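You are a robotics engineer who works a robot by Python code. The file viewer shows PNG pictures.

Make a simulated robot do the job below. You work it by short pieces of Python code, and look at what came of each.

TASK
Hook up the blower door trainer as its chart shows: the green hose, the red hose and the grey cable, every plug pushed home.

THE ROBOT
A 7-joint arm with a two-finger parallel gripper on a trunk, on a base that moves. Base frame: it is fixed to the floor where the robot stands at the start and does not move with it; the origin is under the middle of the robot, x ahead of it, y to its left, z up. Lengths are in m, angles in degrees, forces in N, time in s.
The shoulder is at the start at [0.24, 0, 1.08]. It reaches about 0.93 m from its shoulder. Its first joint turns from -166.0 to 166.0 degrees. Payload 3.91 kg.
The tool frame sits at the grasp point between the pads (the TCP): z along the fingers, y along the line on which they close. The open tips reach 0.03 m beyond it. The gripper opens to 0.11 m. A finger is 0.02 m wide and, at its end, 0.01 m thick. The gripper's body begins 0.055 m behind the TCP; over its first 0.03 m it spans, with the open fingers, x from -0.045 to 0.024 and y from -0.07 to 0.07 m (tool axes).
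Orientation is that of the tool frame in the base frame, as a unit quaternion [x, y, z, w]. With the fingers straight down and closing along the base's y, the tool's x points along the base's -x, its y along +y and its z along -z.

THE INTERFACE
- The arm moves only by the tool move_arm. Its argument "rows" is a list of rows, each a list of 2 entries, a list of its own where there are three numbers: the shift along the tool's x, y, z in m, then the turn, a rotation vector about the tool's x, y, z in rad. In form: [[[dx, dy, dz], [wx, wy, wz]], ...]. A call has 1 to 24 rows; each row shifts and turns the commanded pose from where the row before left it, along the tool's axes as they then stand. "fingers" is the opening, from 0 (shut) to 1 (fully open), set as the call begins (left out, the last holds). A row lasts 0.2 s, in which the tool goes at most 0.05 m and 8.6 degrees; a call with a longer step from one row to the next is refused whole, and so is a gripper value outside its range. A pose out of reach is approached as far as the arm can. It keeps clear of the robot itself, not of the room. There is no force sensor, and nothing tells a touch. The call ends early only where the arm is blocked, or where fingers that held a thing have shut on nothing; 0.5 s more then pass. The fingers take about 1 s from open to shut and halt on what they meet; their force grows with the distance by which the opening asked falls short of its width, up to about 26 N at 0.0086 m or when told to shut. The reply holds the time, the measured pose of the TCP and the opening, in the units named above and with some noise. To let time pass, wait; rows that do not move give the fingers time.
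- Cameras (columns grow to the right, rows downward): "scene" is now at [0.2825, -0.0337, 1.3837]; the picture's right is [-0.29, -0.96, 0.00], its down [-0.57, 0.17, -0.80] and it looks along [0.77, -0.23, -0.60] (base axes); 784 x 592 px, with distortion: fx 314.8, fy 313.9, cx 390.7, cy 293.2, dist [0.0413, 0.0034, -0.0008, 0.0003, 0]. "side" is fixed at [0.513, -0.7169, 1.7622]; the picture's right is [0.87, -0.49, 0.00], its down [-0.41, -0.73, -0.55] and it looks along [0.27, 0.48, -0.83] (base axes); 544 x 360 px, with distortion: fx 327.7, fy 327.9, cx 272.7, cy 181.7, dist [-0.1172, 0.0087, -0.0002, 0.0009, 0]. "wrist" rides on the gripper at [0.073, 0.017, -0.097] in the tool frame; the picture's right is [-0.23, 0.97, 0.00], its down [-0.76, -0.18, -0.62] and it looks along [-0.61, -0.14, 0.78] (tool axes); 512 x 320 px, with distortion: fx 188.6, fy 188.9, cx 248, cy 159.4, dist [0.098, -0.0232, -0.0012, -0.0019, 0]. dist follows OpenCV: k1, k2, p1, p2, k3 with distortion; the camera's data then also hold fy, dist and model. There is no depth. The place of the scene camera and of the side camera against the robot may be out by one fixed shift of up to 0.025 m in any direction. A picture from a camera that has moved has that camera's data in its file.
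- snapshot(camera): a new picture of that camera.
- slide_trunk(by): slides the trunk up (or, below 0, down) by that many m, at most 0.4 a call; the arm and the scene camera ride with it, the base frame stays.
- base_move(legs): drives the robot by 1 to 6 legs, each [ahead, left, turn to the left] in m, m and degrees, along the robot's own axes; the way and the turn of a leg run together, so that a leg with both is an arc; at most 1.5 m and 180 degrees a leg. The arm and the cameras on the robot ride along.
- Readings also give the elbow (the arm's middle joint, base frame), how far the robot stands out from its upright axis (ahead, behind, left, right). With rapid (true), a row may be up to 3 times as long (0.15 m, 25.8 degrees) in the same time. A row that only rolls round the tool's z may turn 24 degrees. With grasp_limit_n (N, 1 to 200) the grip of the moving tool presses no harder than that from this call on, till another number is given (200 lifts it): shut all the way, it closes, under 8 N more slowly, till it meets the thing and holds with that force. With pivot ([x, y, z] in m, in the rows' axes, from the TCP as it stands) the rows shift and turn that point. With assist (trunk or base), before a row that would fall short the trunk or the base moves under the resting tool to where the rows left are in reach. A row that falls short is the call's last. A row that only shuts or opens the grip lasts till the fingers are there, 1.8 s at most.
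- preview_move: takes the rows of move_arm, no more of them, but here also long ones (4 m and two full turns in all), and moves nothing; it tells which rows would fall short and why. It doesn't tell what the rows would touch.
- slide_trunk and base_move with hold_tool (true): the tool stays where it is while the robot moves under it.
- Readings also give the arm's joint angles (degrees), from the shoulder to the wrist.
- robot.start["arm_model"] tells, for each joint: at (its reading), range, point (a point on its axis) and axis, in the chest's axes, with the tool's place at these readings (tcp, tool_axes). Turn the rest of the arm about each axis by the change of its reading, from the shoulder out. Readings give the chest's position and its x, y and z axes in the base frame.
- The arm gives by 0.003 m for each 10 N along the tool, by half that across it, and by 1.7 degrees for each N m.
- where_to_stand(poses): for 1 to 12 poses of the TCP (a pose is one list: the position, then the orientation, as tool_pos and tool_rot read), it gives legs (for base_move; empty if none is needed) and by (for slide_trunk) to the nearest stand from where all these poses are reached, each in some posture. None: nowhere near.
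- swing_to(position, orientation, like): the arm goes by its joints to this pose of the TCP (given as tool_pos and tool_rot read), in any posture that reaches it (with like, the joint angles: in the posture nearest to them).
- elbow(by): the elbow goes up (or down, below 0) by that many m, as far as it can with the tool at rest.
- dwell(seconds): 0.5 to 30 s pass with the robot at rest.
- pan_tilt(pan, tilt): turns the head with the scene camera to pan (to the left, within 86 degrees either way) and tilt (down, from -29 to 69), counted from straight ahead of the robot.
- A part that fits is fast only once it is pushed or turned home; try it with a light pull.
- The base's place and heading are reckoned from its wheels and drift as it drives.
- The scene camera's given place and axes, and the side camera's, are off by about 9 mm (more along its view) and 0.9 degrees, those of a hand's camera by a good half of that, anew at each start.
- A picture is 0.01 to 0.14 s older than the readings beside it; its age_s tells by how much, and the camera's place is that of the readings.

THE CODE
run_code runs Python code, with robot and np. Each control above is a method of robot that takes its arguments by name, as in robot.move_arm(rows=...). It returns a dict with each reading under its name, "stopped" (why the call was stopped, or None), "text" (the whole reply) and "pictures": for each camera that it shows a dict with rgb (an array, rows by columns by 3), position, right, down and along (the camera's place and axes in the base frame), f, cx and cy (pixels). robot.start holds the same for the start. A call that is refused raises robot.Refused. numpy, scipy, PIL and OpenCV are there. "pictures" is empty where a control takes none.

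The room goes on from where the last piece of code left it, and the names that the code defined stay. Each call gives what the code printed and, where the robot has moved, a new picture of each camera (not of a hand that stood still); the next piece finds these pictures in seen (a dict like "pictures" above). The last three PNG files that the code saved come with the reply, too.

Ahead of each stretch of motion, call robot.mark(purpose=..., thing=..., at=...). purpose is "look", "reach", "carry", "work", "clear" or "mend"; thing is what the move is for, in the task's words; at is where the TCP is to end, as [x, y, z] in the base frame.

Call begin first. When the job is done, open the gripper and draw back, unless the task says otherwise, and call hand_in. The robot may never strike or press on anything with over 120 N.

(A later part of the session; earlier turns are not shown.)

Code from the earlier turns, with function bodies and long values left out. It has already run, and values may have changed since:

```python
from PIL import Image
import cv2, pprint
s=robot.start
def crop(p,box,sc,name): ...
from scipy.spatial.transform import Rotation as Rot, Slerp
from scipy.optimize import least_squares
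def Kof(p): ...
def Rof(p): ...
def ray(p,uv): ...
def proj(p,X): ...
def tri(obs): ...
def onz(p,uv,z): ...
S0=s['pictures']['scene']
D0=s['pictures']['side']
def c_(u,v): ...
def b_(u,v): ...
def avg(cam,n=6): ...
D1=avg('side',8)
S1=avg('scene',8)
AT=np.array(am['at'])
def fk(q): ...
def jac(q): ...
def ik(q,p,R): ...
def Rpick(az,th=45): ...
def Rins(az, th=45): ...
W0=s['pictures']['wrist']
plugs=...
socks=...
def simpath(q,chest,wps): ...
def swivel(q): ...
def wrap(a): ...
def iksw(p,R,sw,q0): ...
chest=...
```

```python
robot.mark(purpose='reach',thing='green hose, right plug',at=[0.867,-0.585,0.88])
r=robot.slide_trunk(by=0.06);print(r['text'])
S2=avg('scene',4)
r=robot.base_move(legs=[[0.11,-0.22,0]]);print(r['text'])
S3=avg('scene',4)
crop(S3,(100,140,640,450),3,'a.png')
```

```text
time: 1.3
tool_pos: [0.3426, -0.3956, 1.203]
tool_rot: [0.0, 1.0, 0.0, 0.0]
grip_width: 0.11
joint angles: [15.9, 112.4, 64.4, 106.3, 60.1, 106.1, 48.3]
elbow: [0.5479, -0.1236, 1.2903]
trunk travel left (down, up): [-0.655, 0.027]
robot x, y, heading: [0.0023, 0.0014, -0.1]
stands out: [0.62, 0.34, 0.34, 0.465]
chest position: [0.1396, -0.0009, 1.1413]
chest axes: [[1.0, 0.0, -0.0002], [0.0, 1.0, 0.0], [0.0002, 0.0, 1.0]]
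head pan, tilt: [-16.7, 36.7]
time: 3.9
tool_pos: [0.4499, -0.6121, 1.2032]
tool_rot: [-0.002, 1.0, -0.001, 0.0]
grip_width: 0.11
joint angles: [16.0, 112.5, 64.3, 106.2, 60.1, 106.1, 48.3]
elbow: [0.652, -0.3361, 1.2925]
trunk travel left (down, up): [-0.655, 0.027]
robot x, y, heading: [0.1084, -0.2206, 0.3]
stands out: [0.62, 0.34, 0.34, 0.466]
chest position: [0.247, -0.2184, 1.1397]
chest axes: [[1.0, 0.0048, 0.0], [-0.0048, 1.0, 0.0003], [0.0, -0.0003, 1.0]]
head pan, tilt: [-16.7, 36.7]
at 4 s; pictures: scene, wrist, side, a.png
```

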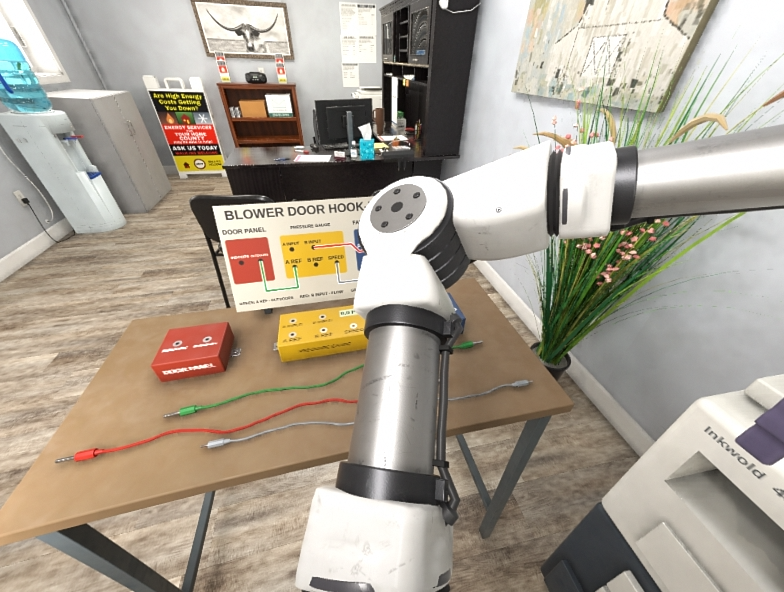

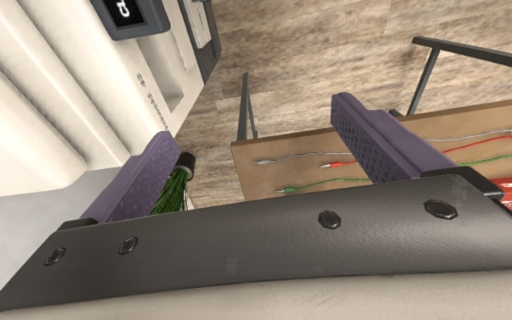

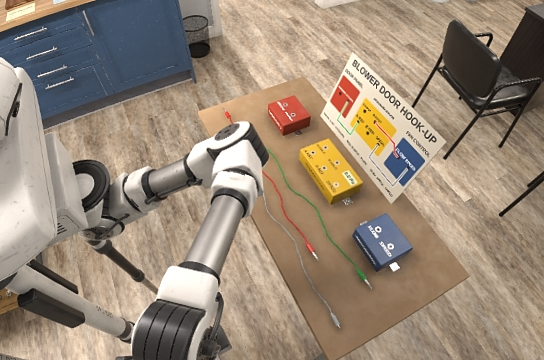

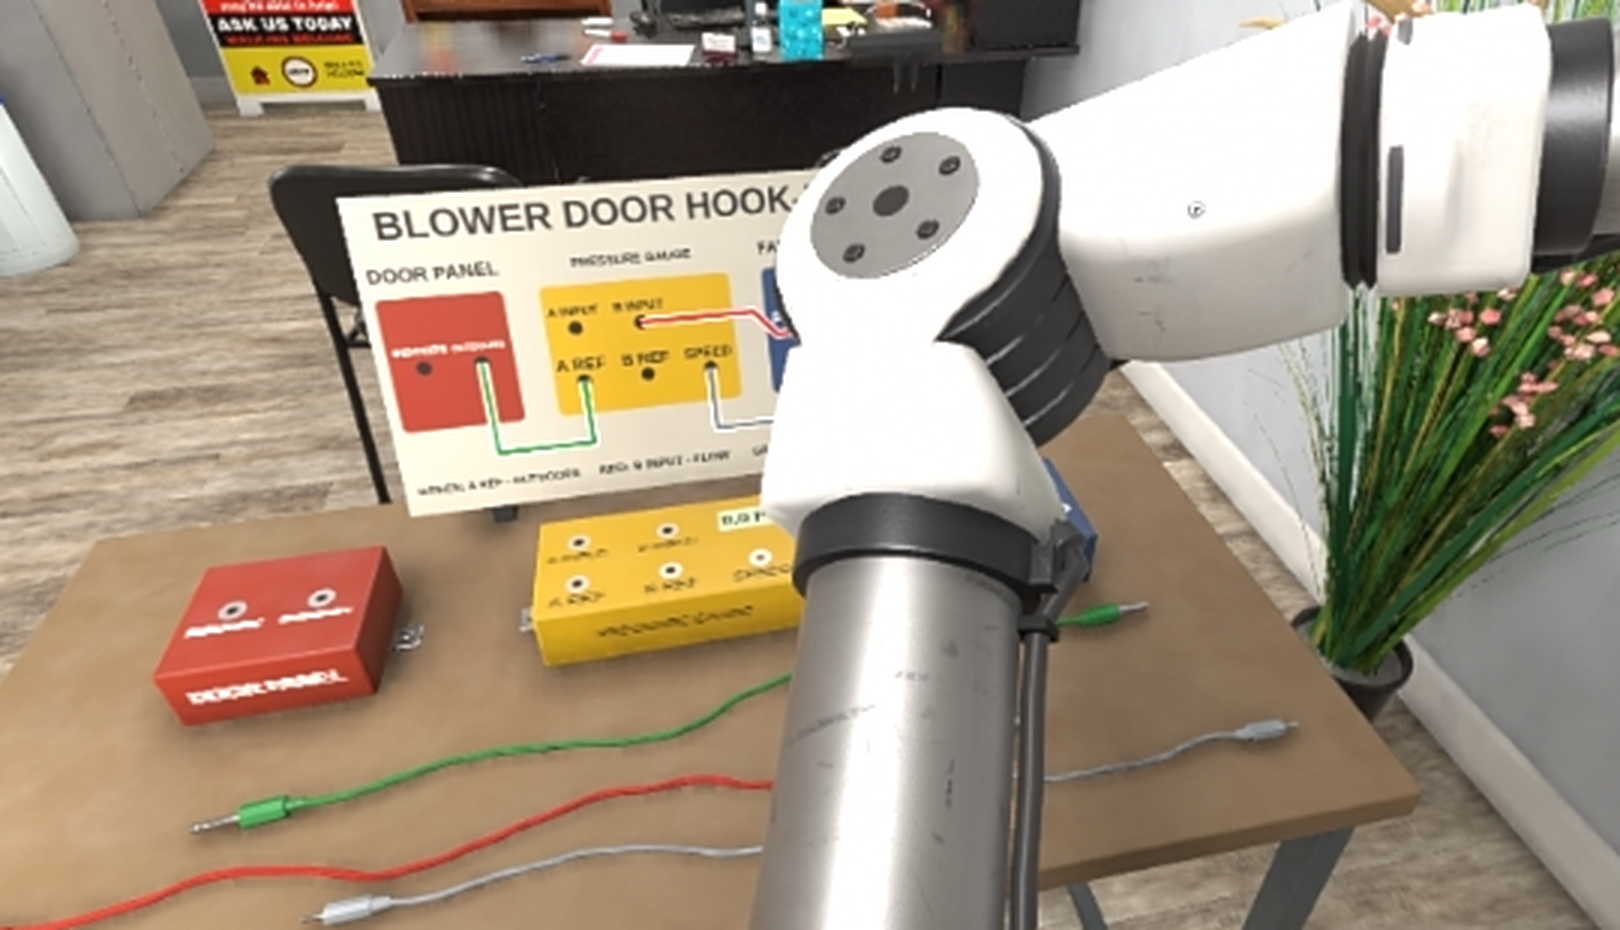

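```python
last=r
for i in range(5):
    rr=robot.snapshot(camera='wrist');p=rr['pictures']['wrist'];print(p['position'].tolist(),p['right'].tolist(),p['along'].tolist())
rr=robot.preview_move(rows=[[[0,0,0.0],[0,0,0]]]);print(rr.keys(),rr['text'])
W1=avg('wrist',6)
crop(W1,(210,120,400,210),7,'a.png')
crop(W1,(135,115,205,185),12,'b.png')
crop(W1,(315,80,385,150),12,'c.png')
for k in ('gR','rR','yR'): print(k,(proj(W1,plugs[k][0])-[210,120]+.5)*7)
```

```text
[0.3762, -0.5964, 1.3016] [0.2228, 0.9748, -0.001] [0.6063, -0.1394, -0.783]
[0.3762, -0.5964, 1.3016] [0.2228, 0.9748, -0.001] [0.6063, -0.1394, -0.783]
[0.3762, -0.5964, 1.3016] [0.2228, 0.9748, -0.001] [0.6063, -0.1394, -0.783]
[0.3762, -0.5964, 1.3016] [0.2228, 0.9748, -0.001] [0.6063, -0.1394, -0.783]
[0.3762, -0.5964, 1.3016] [0.2228, 0.9748, -0.001] [0.6063, -0.1394, -0.783]
dict_keys(['stopped', 'text', 'every row is in reach', 'pictures']) every row is in reach
gR [[493.9691 495.3264]]
rR [[810.6906 322.7606]]
yR [[310.7205 303.6503]]
at 4 s; pictures: scene, wrist, side, a.png, b.png, c.png
```

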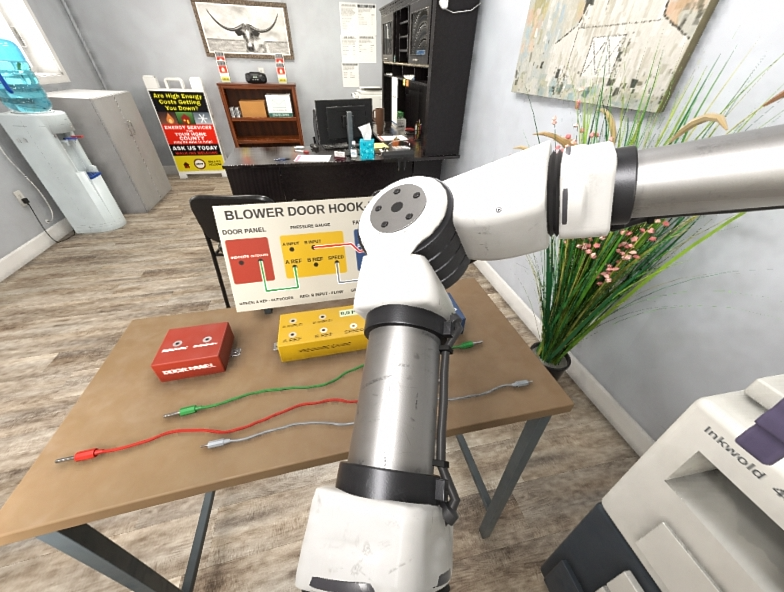

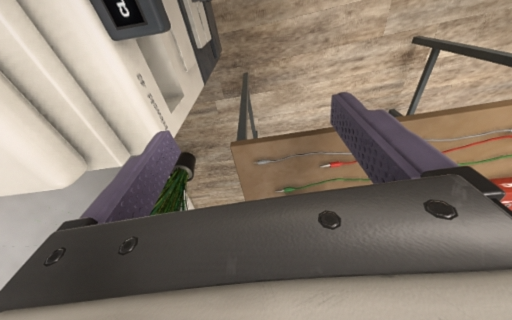

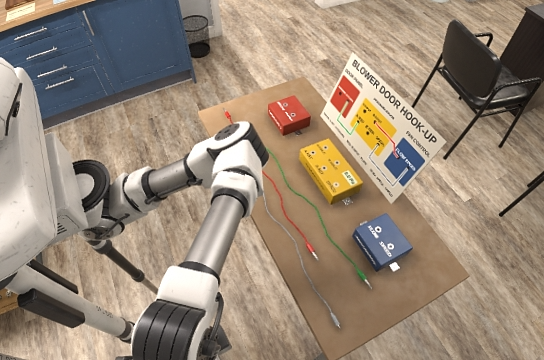

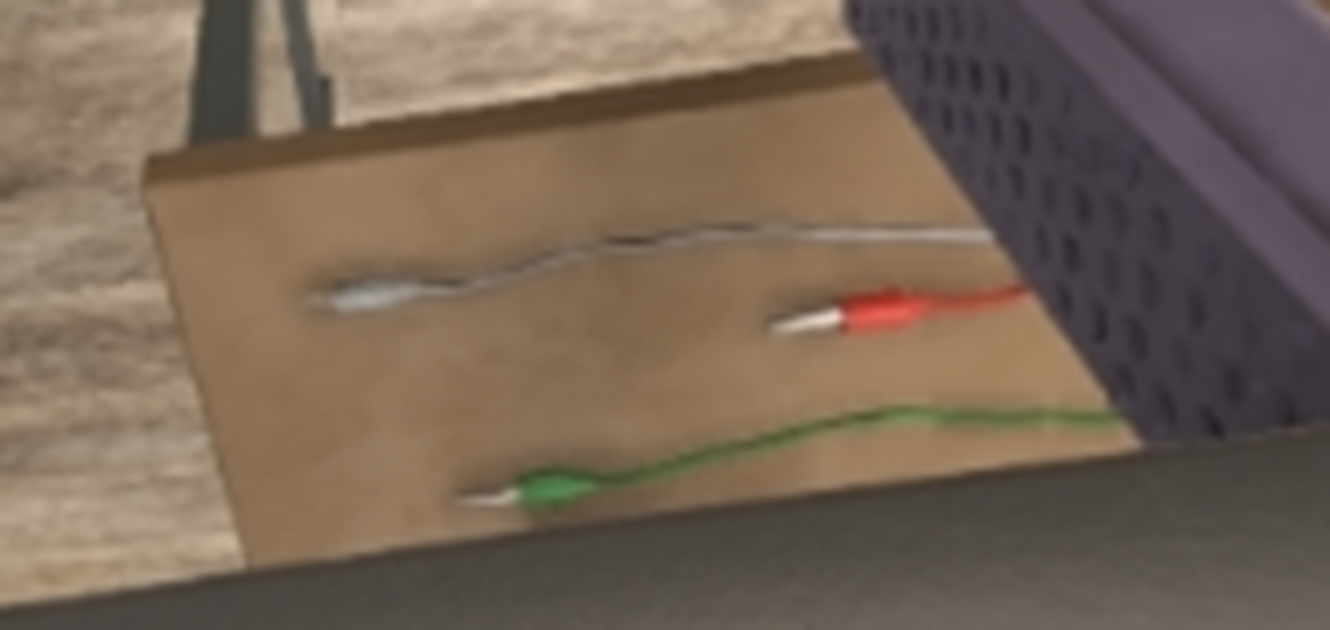

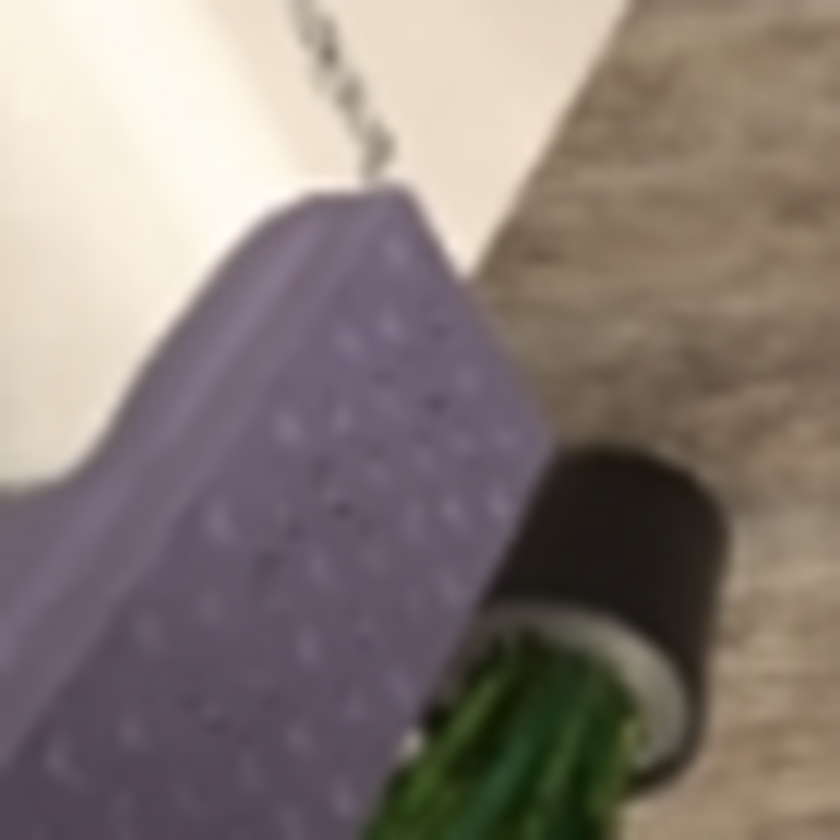

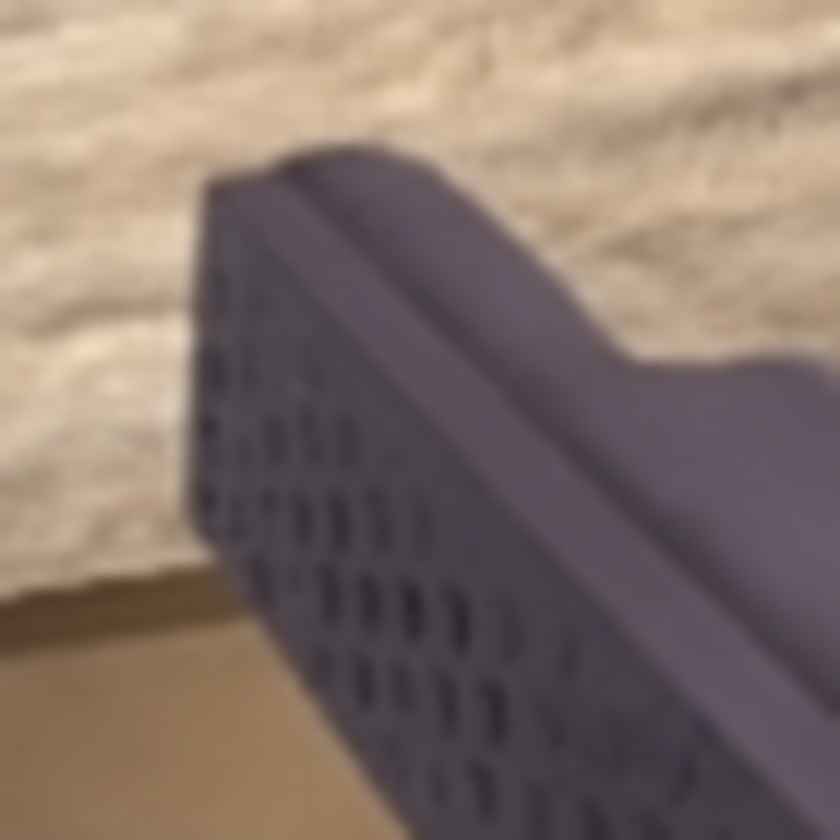

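```python
R0=Rot.from_quat(s['tool_rot']).as_matrix()
def TR(r): return np.array(r['tool_pos']),Rot.from_quat(r['tool_rot']).as_matrix()
for rr,p in [(s,W0),(last,W1)]:
    t,R=TR(rr);print(R.T@(p['position']-t),'\n',R.T@Rof(p))
WT=dict(W0);WT['position']=np.array([.073,.017,-.097])
for k in ('right','down','along'):WT[k]=R0.T@W0[k]
def onp(p,uv,i,v):
    o,d=ray(p,uv);return o+d*(v-o[i])/d[i]
def px(box,sc): return lambda u,v:(box[0]+(u+.5)/sc-.5,box[1]+(v+.5)/sc-.5)
fc=[px((135,115),12)(405,182),px((135,115),12)(558,443),px((315,80),12)(203,183),px((315,80),12)(185,520)]
print(fc)
print(proj(WT,[[.01,-.055,.03],[-.01,-.055,.03],[.01,.055,.03],[-.01,.055,.03]]))
for uv,y in zip(fc,[-.055,-.055,.055,.055]):print(onp(WT,uv,1,y),onp(WT,uv,2,.03))
for uv in [(57,230),(462,175),(250,202)]:print('plate',onp(WT,uv,2,-.055))
for n,uv,z in [('blue top NL',(660,640),.915),('blue top NR',(758,785),.915),('blue bot NL',(648,662),.858),('blue bot NR',(747,805),.858),('yel top NL',(441,320),.915),('yel top NR',(570,507),.915),('yel bot NR',(565,535),.858)]:print(n,onz(D0,b_(*uv),z))
from PIL import ImageDraw
def overlay(p,box,sc,name,polys=(),pts=(),col=(255,0,255)):
    im=Image.fromarray(p['rgb']).crop(box);im=im.resize((int(im.width*sc),int(im.height*sc)),Image.BICUBIC);d=ImageDraw.Draw(im)
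    for P in polys:
        uv=(proj(p,P)-box[:2]+.5)*sc-.5;d.line([tuple(x) for x in uv],fill=col,width=1)
    for P in pts:
        u,v=((proj(p,P)-box[:2]+.5)*sc-.5)[0];d.line([(u-6,v),(u+6,v)],fill=(0,255,255));d.line([(u,v-6),(u,v+6)],fill=(0,255,255))
    if name: im.save(name)
    return im
def boxpolys(lo,hi,t,R):
    P=[]
    for z in (lo[2],hi[2]):P.append([[lo[0],lo[1],z],[hi[0],lo[1],z],[hi[0],hi[1],z],[lo[0],hi[1],z],[lo[0],lo[1],z]])
    for x in (lo[0],hi[0]):
        for y in (lo[1],hi[1]):P.append([[x,y,lo[2]],[x,y,hi[2]]])
    return [np.array(q)@R.T+t for q in P]
t0=np.array(s['tool_pos'])
overlay(D1,(20,200,170,340),7,'a.png',boxpolys([-.045,-.07,-.085],[.024,.07,-.055],t0,R0)+boxpolys([-.01,-.065,-.05],[.01,-.055,.03],t0,R0),[W0['position'],t0+[0,0,.205]])
print('knob',R0.T@(onp(D1,(122,258),1,-.395)-t0))
```

```text
[ 0.0731  0.0171 -0.099 ] 
 [[-0.2274 -0.7618 -0.6067]
 [ 0.9738 -0.1786 -0.1407]
 [-0.0013 -0.6228  0.7824]]
[ 0.0736  0.0158 -0.0984] 
 [[-0.2267 -0.7627 -0.6057]
 [ 0.9739 -0.1782 -0.1403]
 [-0.0009 -0.6217  0.7833]]
[(168.29166666666666, 129.70833333333334), (181.04166666666666, 151.45833333333334), (331.4583333333333, 94.79166666666667), (329.9583333333333, 122.875)]
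[[175.3116 135.6452]
 [186.6349 155.7833]
 [322.3983 104.1049]
 [321.8254 129.2703]]
[ 0.0179 -0.055   0.0255] [ 0.0159 -0.0576  0.03  ]
[-0.0022 -0.055   0.0258] [-0.0048 -0.0575  0.03  ]
[0.0224 0.055  0.0138] [0.0151 0.0605 0.03  ]
[0.0042 0.055  0.0137] [-0.006   0.0606  0.03  ]
plate [ 0.0242 -0.0657 -0.055 ]
plate [ 0.021   0.0671 -0.055 ]
plate [ 0.022   0.0059 -0.055 ]
blue top NL [ 0.9116 -0.4878  0.915 ]
blue top NR [ 0.9045 -0.6082  0.915 ]
blue bot NL [ 0.9195 -0.4825  0.858 ]
blue bot NR [ 0.9145 -0.6085  0.858 ]
yel top NL [ 0.9309 -0.1639  0.915 ]
yel top NR [ 0.9193 -0.3651  0.915 ]
yel bot NR [ 0.9281 -0.3607  0.858 ]
knob [-0.0278 -0.0001 -0.0413]
at 4 s; pictures: a.png
```

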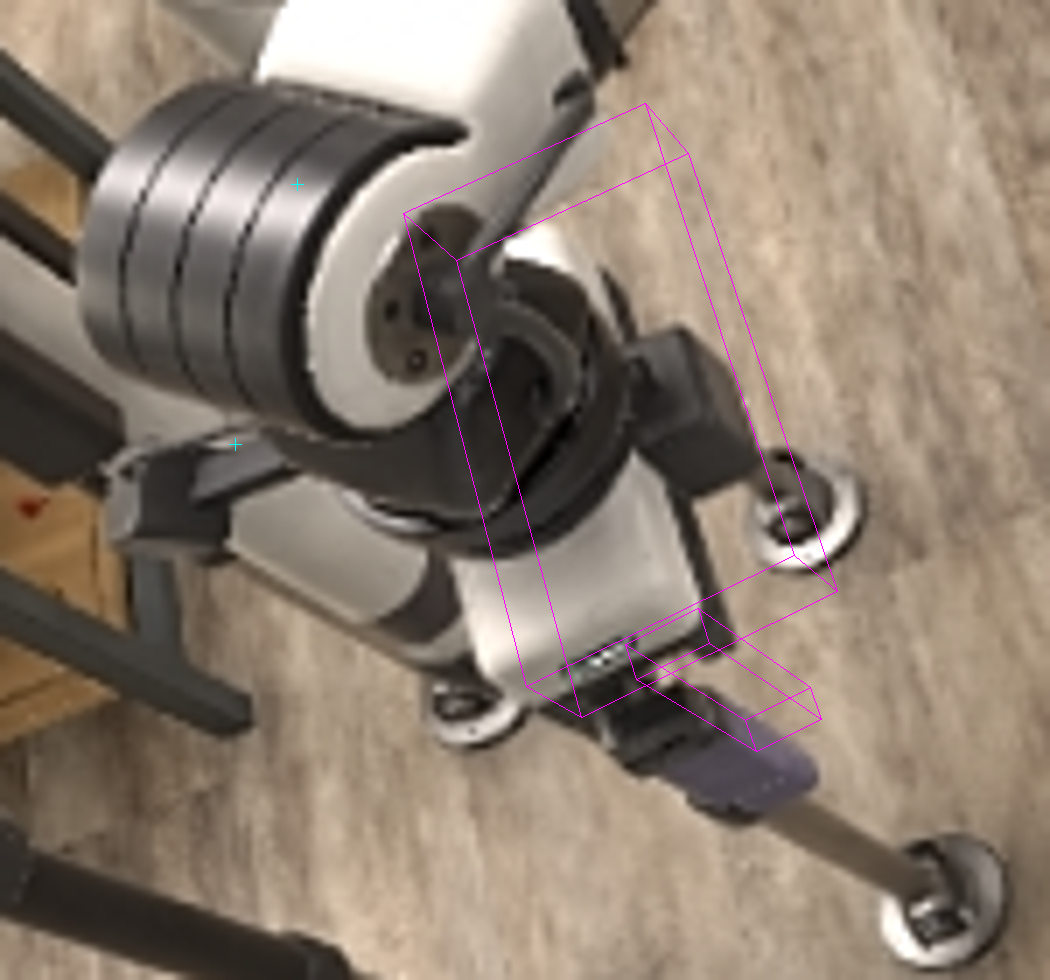

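```python
from scipy.interpolate import CubicSpline, PchipInterpolator
cmd=list(TR(last));LOG=[]
def mkrows(wps,v=0.035,w=7.0,nmin=2,off=(0,0,0)):
    # smooth path through waypoints (TCP poses); the point 'off' (tool frame) is what is interpolated
    off=np.array(off,float)
    Rs=[cmd[1]]+[x[1] for x in wps];Ps=[cmd[0]]+[np.array(x[0],float) for x in wps]
    Qs=[p+R@off for p,R in zip(Ps,Rs)]
    c=[max(np.linalg.norm(Ps[i+1]-Ps[i])/v,np.degrees(Rot.from_matrix(Rs[i].T@Rs[i+1]).magnitude())/w,1e-3) for i in range(len(wps))]
    T=np.r_[0,np.cumsum(c)];sp=PchipInterpolator(T,np.array(Qs));sl=Slerp(T,Rot.from_matrix(Rs))
    n=max(nmin,int(np.ceil(T[-1])))
    while True:
        wt=np.ones(n)
        if n>=3: wt[0]=.55;wt[-1]=.45
        u=np.clip(np.r_[0,np.cumsum(wt)]/wt.sum()*T[-1],0,T[-1]);RR=sl(u).as_matrix();PP=sp(u)-RR@off
        rows=[[(RR[i].T@(PP[i+1]-PP[i])).tolist(),Rot.from_matrix(RR[i].T@RR[i+1]).as_rotvec().tolist()] for i in range(n)]
        if max(np.linalg.norm(a) for a,b in rows)<.049 and max(np.linalg.norm(b) for a,b in rows)<np.radians(8.5):return rows
        n+=1
def go(wps,fingers=None,quiet=False,limit=None,**k):
    global last
    rows=mkrows(wps,**k)
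    for i in range(0,len(rows),24):
        a=dict(rows=rows[i:i+24])
        if fingers is not None:a['fingers']=float(fingers)
        if limit is not None:a['grasp_limit_n']=limit
        last=robot.move_arm(**a)
        if last['stopped']:break
    t,R=TR(last)
    if last['stopped']:
        print('STOPPED',last['text']);cmd[0],cmd[1]=t,R
    else: cmd[0],cmd[1]=np.array(wps[-1][0],float),wps[-1][1]
    LOG.append((cmd[0].copy(),cmd[1].copy(),last))
    print('t',last['time'],'rows',len(rows),'pos',t,'err mm',((t-cmd[0])*1e3).round(1),'deg',np.degrees(Rot.from_matrix(R@cmd[1].T).as_rotvec()).round(2),'grip',last['grip_width'],'q',last['joint angles'],'chest',last['chest position'])
    return last
V={}
def view(name,cams=('wrist',),n=4):
    for c in cams:
        p=avg(c,n);p['tool']=TR(last);p['cmd']=(cmd[0].copy(),cmd[1].copy());p['grip']=last['grip_width'];p['q']=last['joint angles'];p['cam']=c
        V[name if c=='wrist' else name+'_'+c]=p
    p=V.get(name)
    if p is not None:
        print('cam in tool(meas)',p['tool'][1].T@(p['position']-p['tool'][0]),'in tool(cmd)',p['cmd'][1].T@(p['position']-p['cmd'][0]))
    return p
W1['tool']=TR(last);W1['cmd']=TR(last);W1['grip']=.11;W1['cam']='wrist';V['w1']=W1
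R=Rpick(-86,42);g=np.array([.866,-.59,.866])
wps=[(g-0.024*R[:,2]+[-0.02,0,0.10],R)]
rows=mkrows(wps);print(len(rows),robot.preview_move(rows=rows)['text'])
robot.mark(purpose='reach',thing='green hose, right plug',at=[0.865,-0.575,0.884])
go(wps,fingers=0.42);print(last['text'])
p=view('a1',('wrist','scene','side'))
crop(p,(0,0,512,240),3,'a.png')
```

```text
15 every row is in reach
t 7.3 rows 15 pos [ 0.8424 -0.573   0.9854] err mm [-2.5  1.   1.6] deg [-0.12 -0.15  0.14] grip 0.0467 q [-22.3, 76.0, 77.5, 96.3, 91.5, 62.9, 16.8] chest [0.246, -0.2195, 1.1396]
time: 7.3
tool_pos: [0.8424, -0.573, 0.9854]
tool_rot: [0.683, -0.636, 0.264, 0.244]
grip_width: 0.0467
joint angles: [-22.3, 76.0, 77.5, 96.3, 91.5, 62.9, 16.8]
elbow: [0.6849, -0.1149, 1.061]
joints allow a turn about the tool's z of: [150.0, -190.0]
trunk travel left (down, up): [-0.655, 0.027]
robot x, y, heading: [0.1085, -0.2209, 0.3]
stands out: [0.789, 0.34, 0.34, 0.387]
chest position: [0.246, -0.2195, 1.1396]
chest axes: [[1.0, 0.0048, 0.0], [-0.0048, 1.0, 0.0], [0.0, 0.0, 1.0]]
head pan, tilt: [-16.7, 36.7]
cam in tool(meas) [ 0.0734  0.0175 -0.0988] in tool(cmd) [ 0.0734  0.0202 -0.1008]
at 7 s; pictures: scene, wrist, side, a.png
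```

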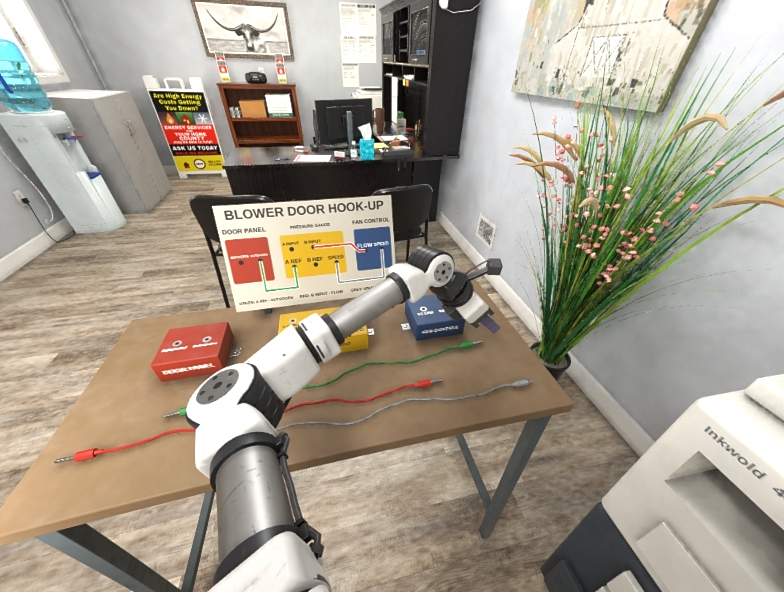

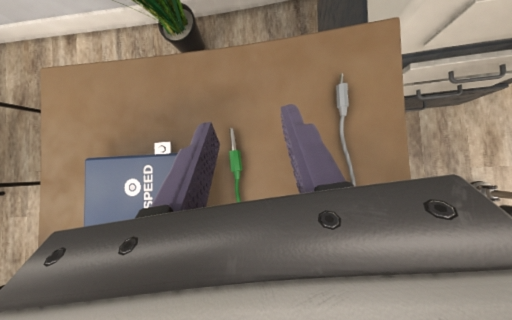

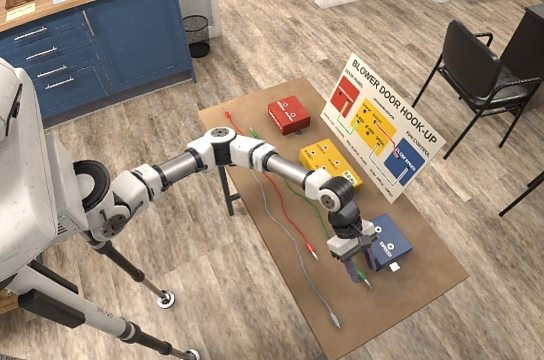

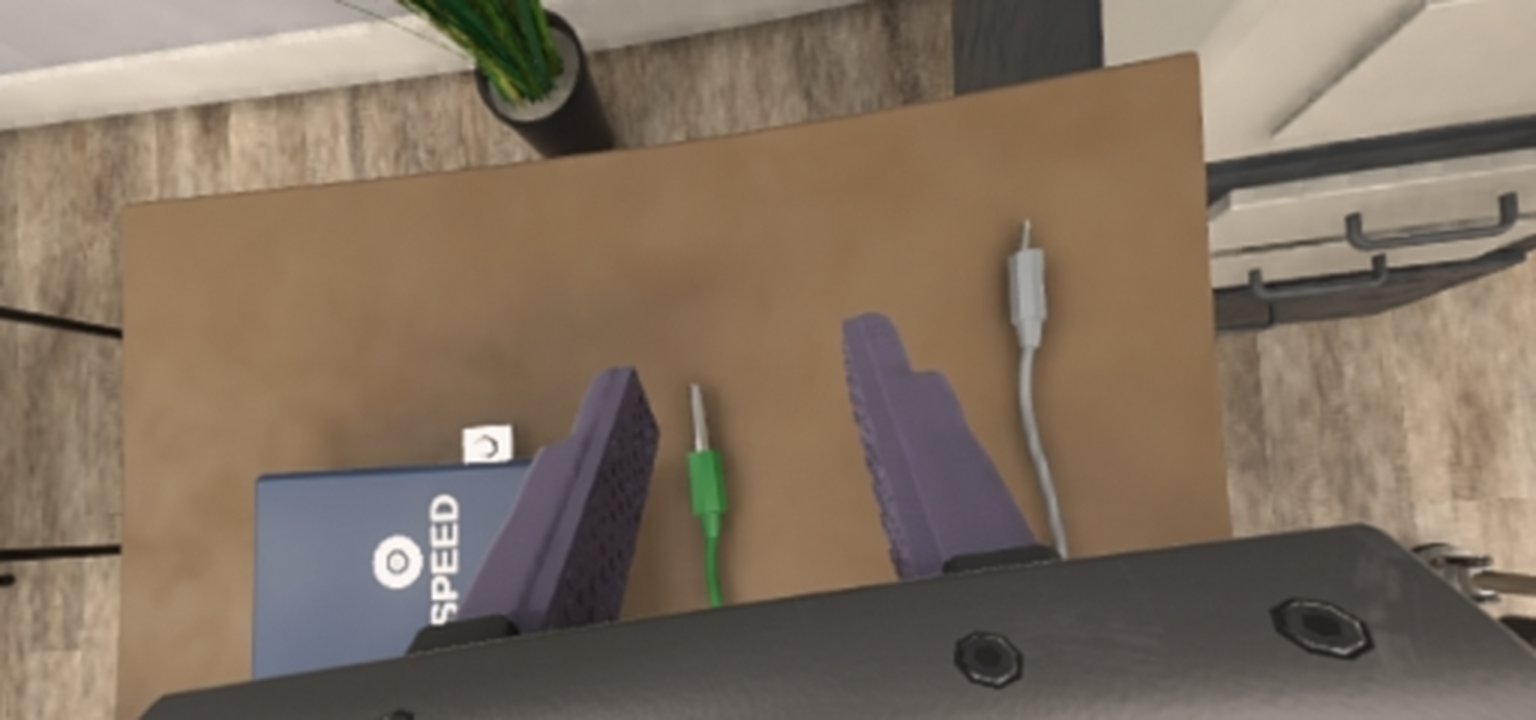

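```python
crop(V['a1_scene'],(200,185,550,400),4.5,'a.png')
def tiles(items,name,h=14,sc=12,cols=4):
    # items: (picture,(u,v),label); a cross marks (u,v); ticks every pixel
    n=len(items);W=(2*h+1)*sc;rows=(n+cols-1)//cols;out=Image.new('RGB',(W*min(cols,n),W*rows))
    for i,(p,uv,lab) in enumerate(items):
        M=np.array([[1/sc,0,uv[0]-(W-1)/2/sc],[0,1/sc,uv[1]-(W-1)/2/sc]])
        im=Image.fromarray(cv2.warpAffine(p['rgb'],M,(W,W),flags=cv2.INTER_CUBIC|cv2.WARP_INVERSE_MAP));d=ImageDraw.Draw(im);c=W//2
        for a,b in [((c-12,c),(c-3,c)),((c+3,c),(c+12,c)),((c,c-12),(c,c-3)),((c,c+3),(c,c+12))]:d.line([a,b],fill=(0,255,255))
        d.rectangle([0,0,W-1,W-1],outline=(0,0,0));d.text((4,4),f'{lab} {uv[0]:.1f},{uv[1]:.1f}',fill=(255,255,0))
        out.paste(im,(W*(i%cols),W*(i//cols)))
    out.save(name)
V['s0']=S1;V['s2']=S2;V['s3']=S3;V['d']=D1;V['w0']=W0
for k in('s0','s2','s3'):V[k]['cam']='scene'
D1['cam']='side';W0['cam']='wrist'
f3=px((0,0),3);f7=px((210,120),7)
OBS={}
OBS['a1']={'NR':f3(1197,52),'FR':f3(123,205),'yRtip':f3(1026,219),'yRf':f3(1026,250),'gRtip':f3(694,384),'gRf':f3(703,451),'gRb':f3(710,512),'FSPEED':f3(398,562),'tab':f3(488,445),'blueFR':f3(258,478)}
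OBS['w1']={'NR':f7(142,189),'yRf':f7(332,299),'gRtip':f7(456,500),'gRf':f7(519,493),'rRtip':f7(768,326),'rRf':f7(843,315)}
FING=[('w1',fc[0],(1,-1)),('w1',fc[1],(-1,-1)),('w1',fc[2],(1,1)),('w1',fc[3],(-1,1)),('a1',f3(634,367),(1,-1)),('a1',f3(660,434),(-1,-1)),('a1',f3(842,321),(1,1)),('a1',f3(848,395),(-1,1))]
tiles([(V[v],uv,v+' '+k) for v in OBS for k,uv in OBS[v].items()]+[(V[v],uv,str(k)) for v,uv,k in FING[4:]],'b.png',h=10,cols=5)
crop(V['a1'],(195,95,365,205),8,'c.png')
```

```text
at 7 s; pictures: a.png, b.png, c.png
```

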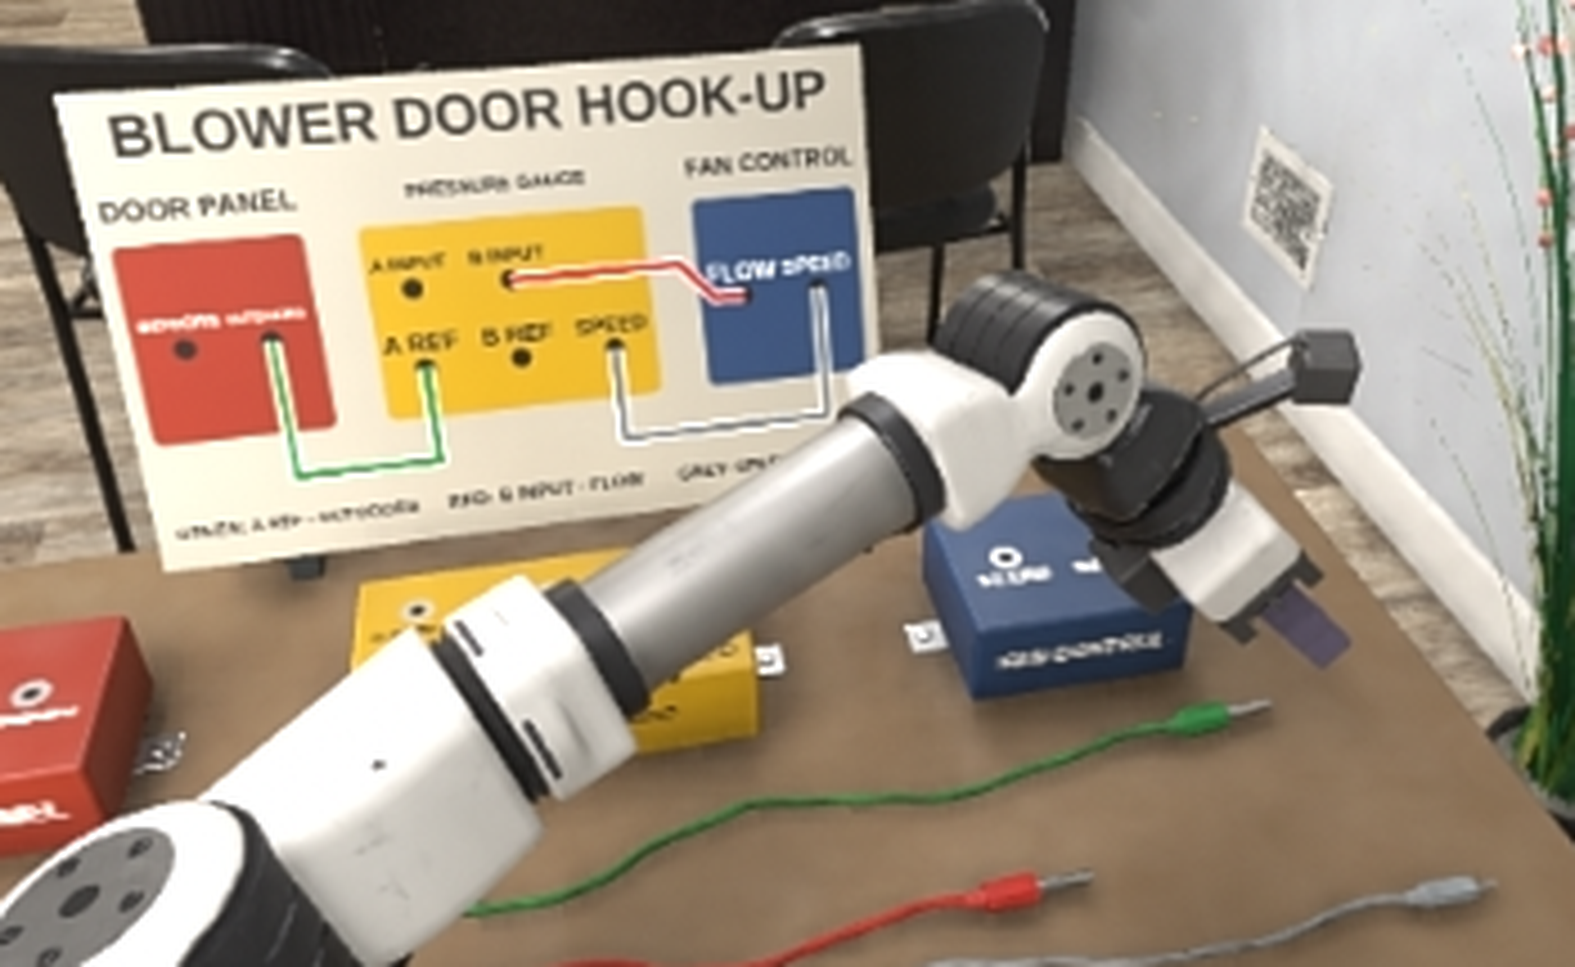

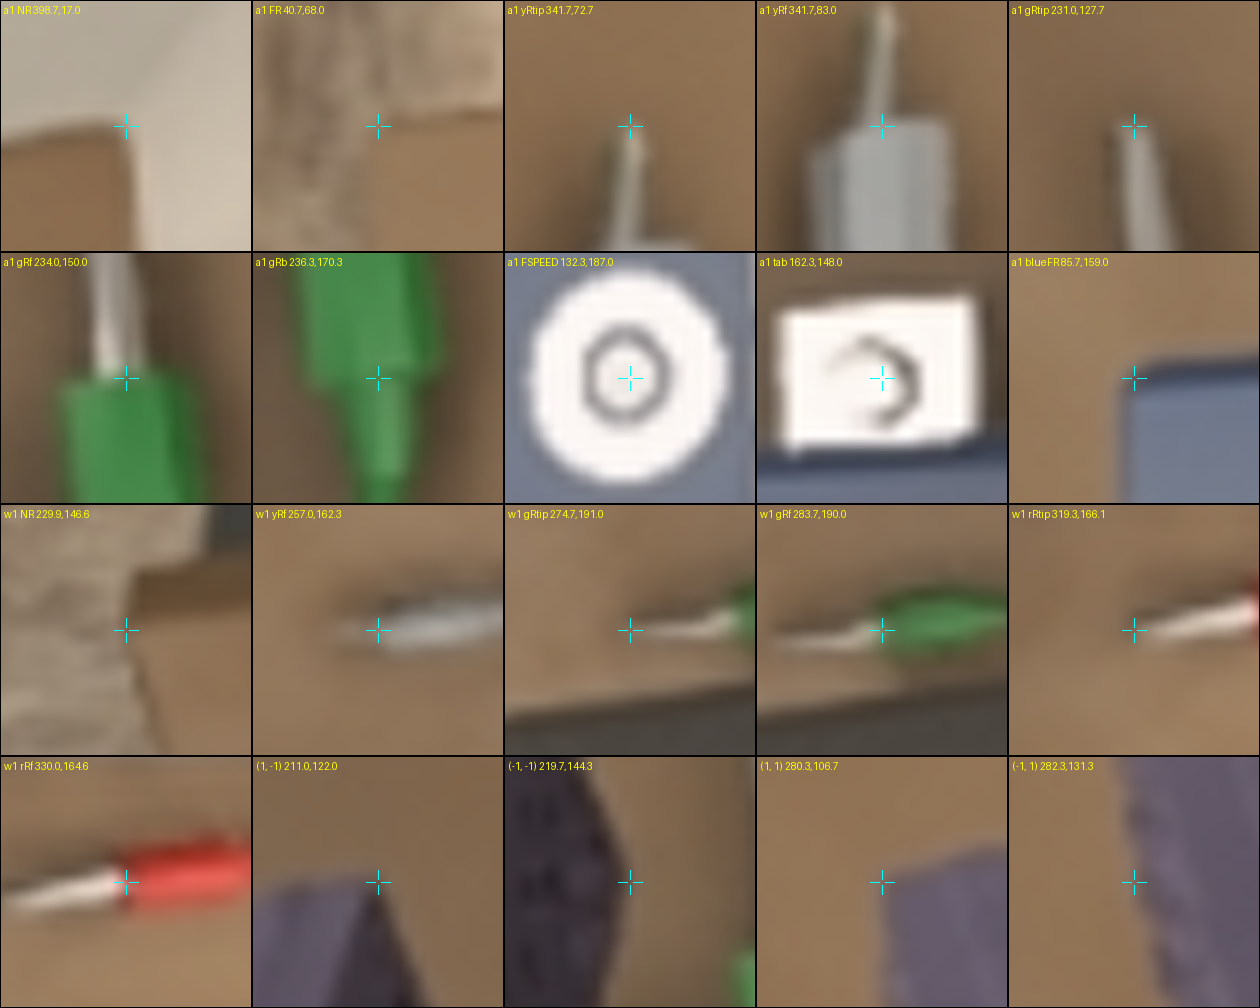

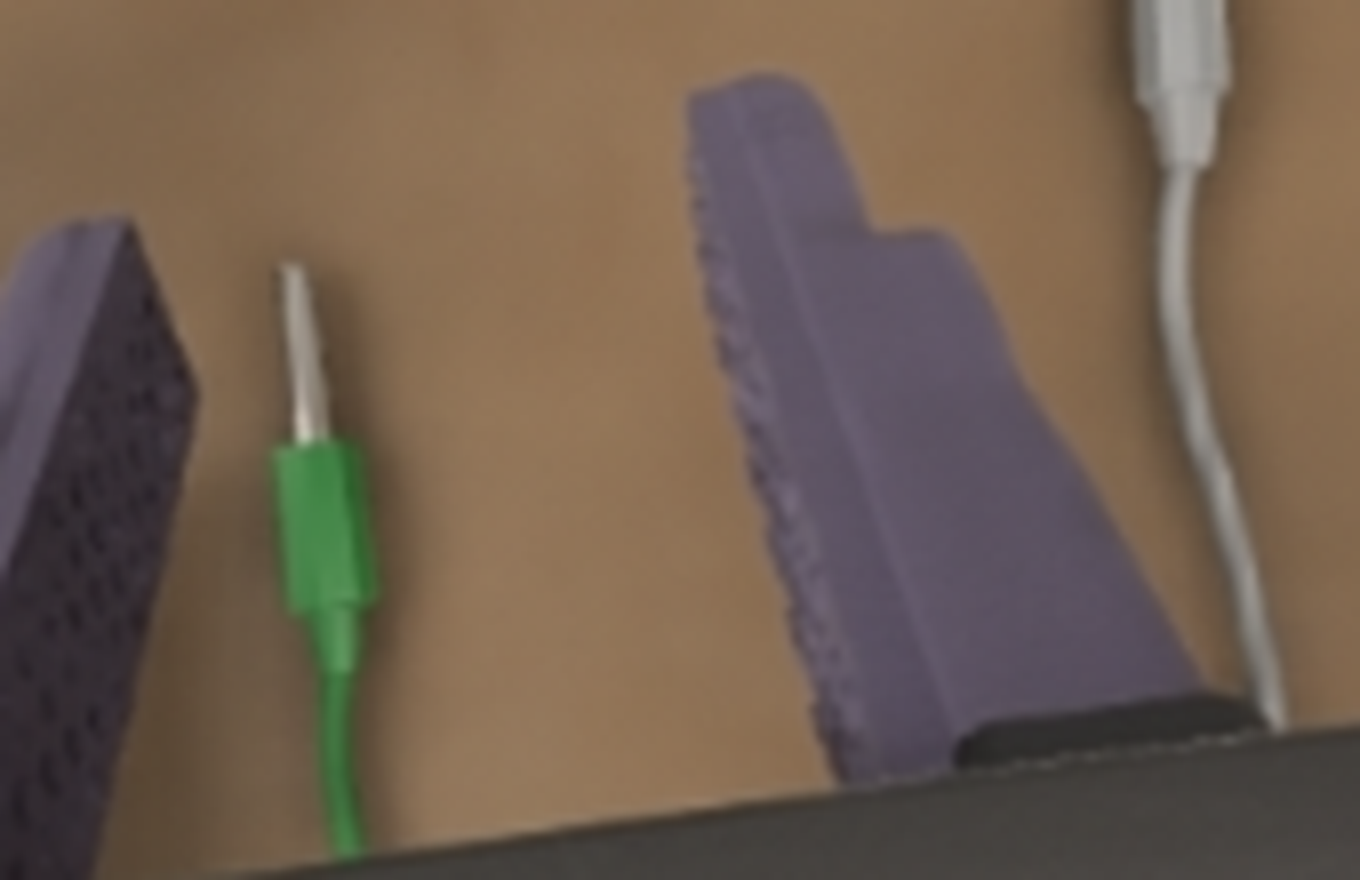

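```python
f45=px((200,185),4.5);g3=px((100,140),3);f9a=px((290,230),9);f9b=px((210,85),9);f7c=px((190,260),7)
OBS['a1_scene']={'gRtip':f45(1270,705),'gRf':f45(1228,713),'rRtip':f45(1093,877),'rRf':f45(1038,885),'yRf':f45(1477,887),'FLOW':f45(1006,558),'cTL':f45(53,94),'cTR':f45(861,44),'cBL':f45(162,571),'NR':g3(1421,793),'FR':g3(1123,414),'FL':g3(98,541),'INDOOR':g3(232,610),'OUTDOOR':g3(321,598),'gLtip':g3(191,829),'gLf':g3(239,819),'rLtip':(54.5,460.6),'rLf':(74.3,457.2)}
OBS['s3']={'A_IN':g3(579,542),'B_IN':g3(668,531),'A_REF':g3(577,583),'B_REF':g3(670,570),'SPEED':g3(760,557),'INDOOR':g3(232,610),'OUTDOOR':g3(321,598)}
OBS['s0']={'NL':c_(20,810),'FL':c_(185,388),'NR':c_(1405,570),'INDOOR':f7c(596,152),'OUTDOOR':f7c(765,132),'rLtip':f7c(88,716),'rLf':f7c(189,703),'gLtip':f7c(603,530),'gLf':f7c(700,514),'gRtip':c_(1131,437),'rRtip':c_(1045,519),'cTL':c_(429,64),'cTR':c_(885,43),'cBL':c_(472,358)}
OBS['d']={'NL':b_(34,167),'FL':b_(455,28),'FR':b_(1117,824),'INDOOR':f9b(678,176),'OUTDOOR':f9b(748,267),'rLf':f9b(143,242),'gLf':f9b(383,417),'gRtip':f9a(737,527),'gRf':f9a(675,448),'rRtip':f9a(253,268),'rRf':f9a(203,200),'yRf':f9a(432,856),'A_IN':b_(541,309),'B_IN':b_(588,370),'A_REF':b_(491,330),'B_REF':b_(536,392),'SPEED':b_(585,457),'FLOW':b_(753,637),'FSPEED':b_(803,706),'tab':b_(818,788),'cTR':b_(1027,286),'cBL':b_(520,183),'cTL':px((300,40),6)(315,72)}
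tiles([(V[v],uv,v+' '+k) for v in ('a1_scene','s3','s0','d') for k,uv in OBS[v].items()],'b.png',h=8,sc=10,cols=9)
```

```text
at 7 s; pictures: b.png
```

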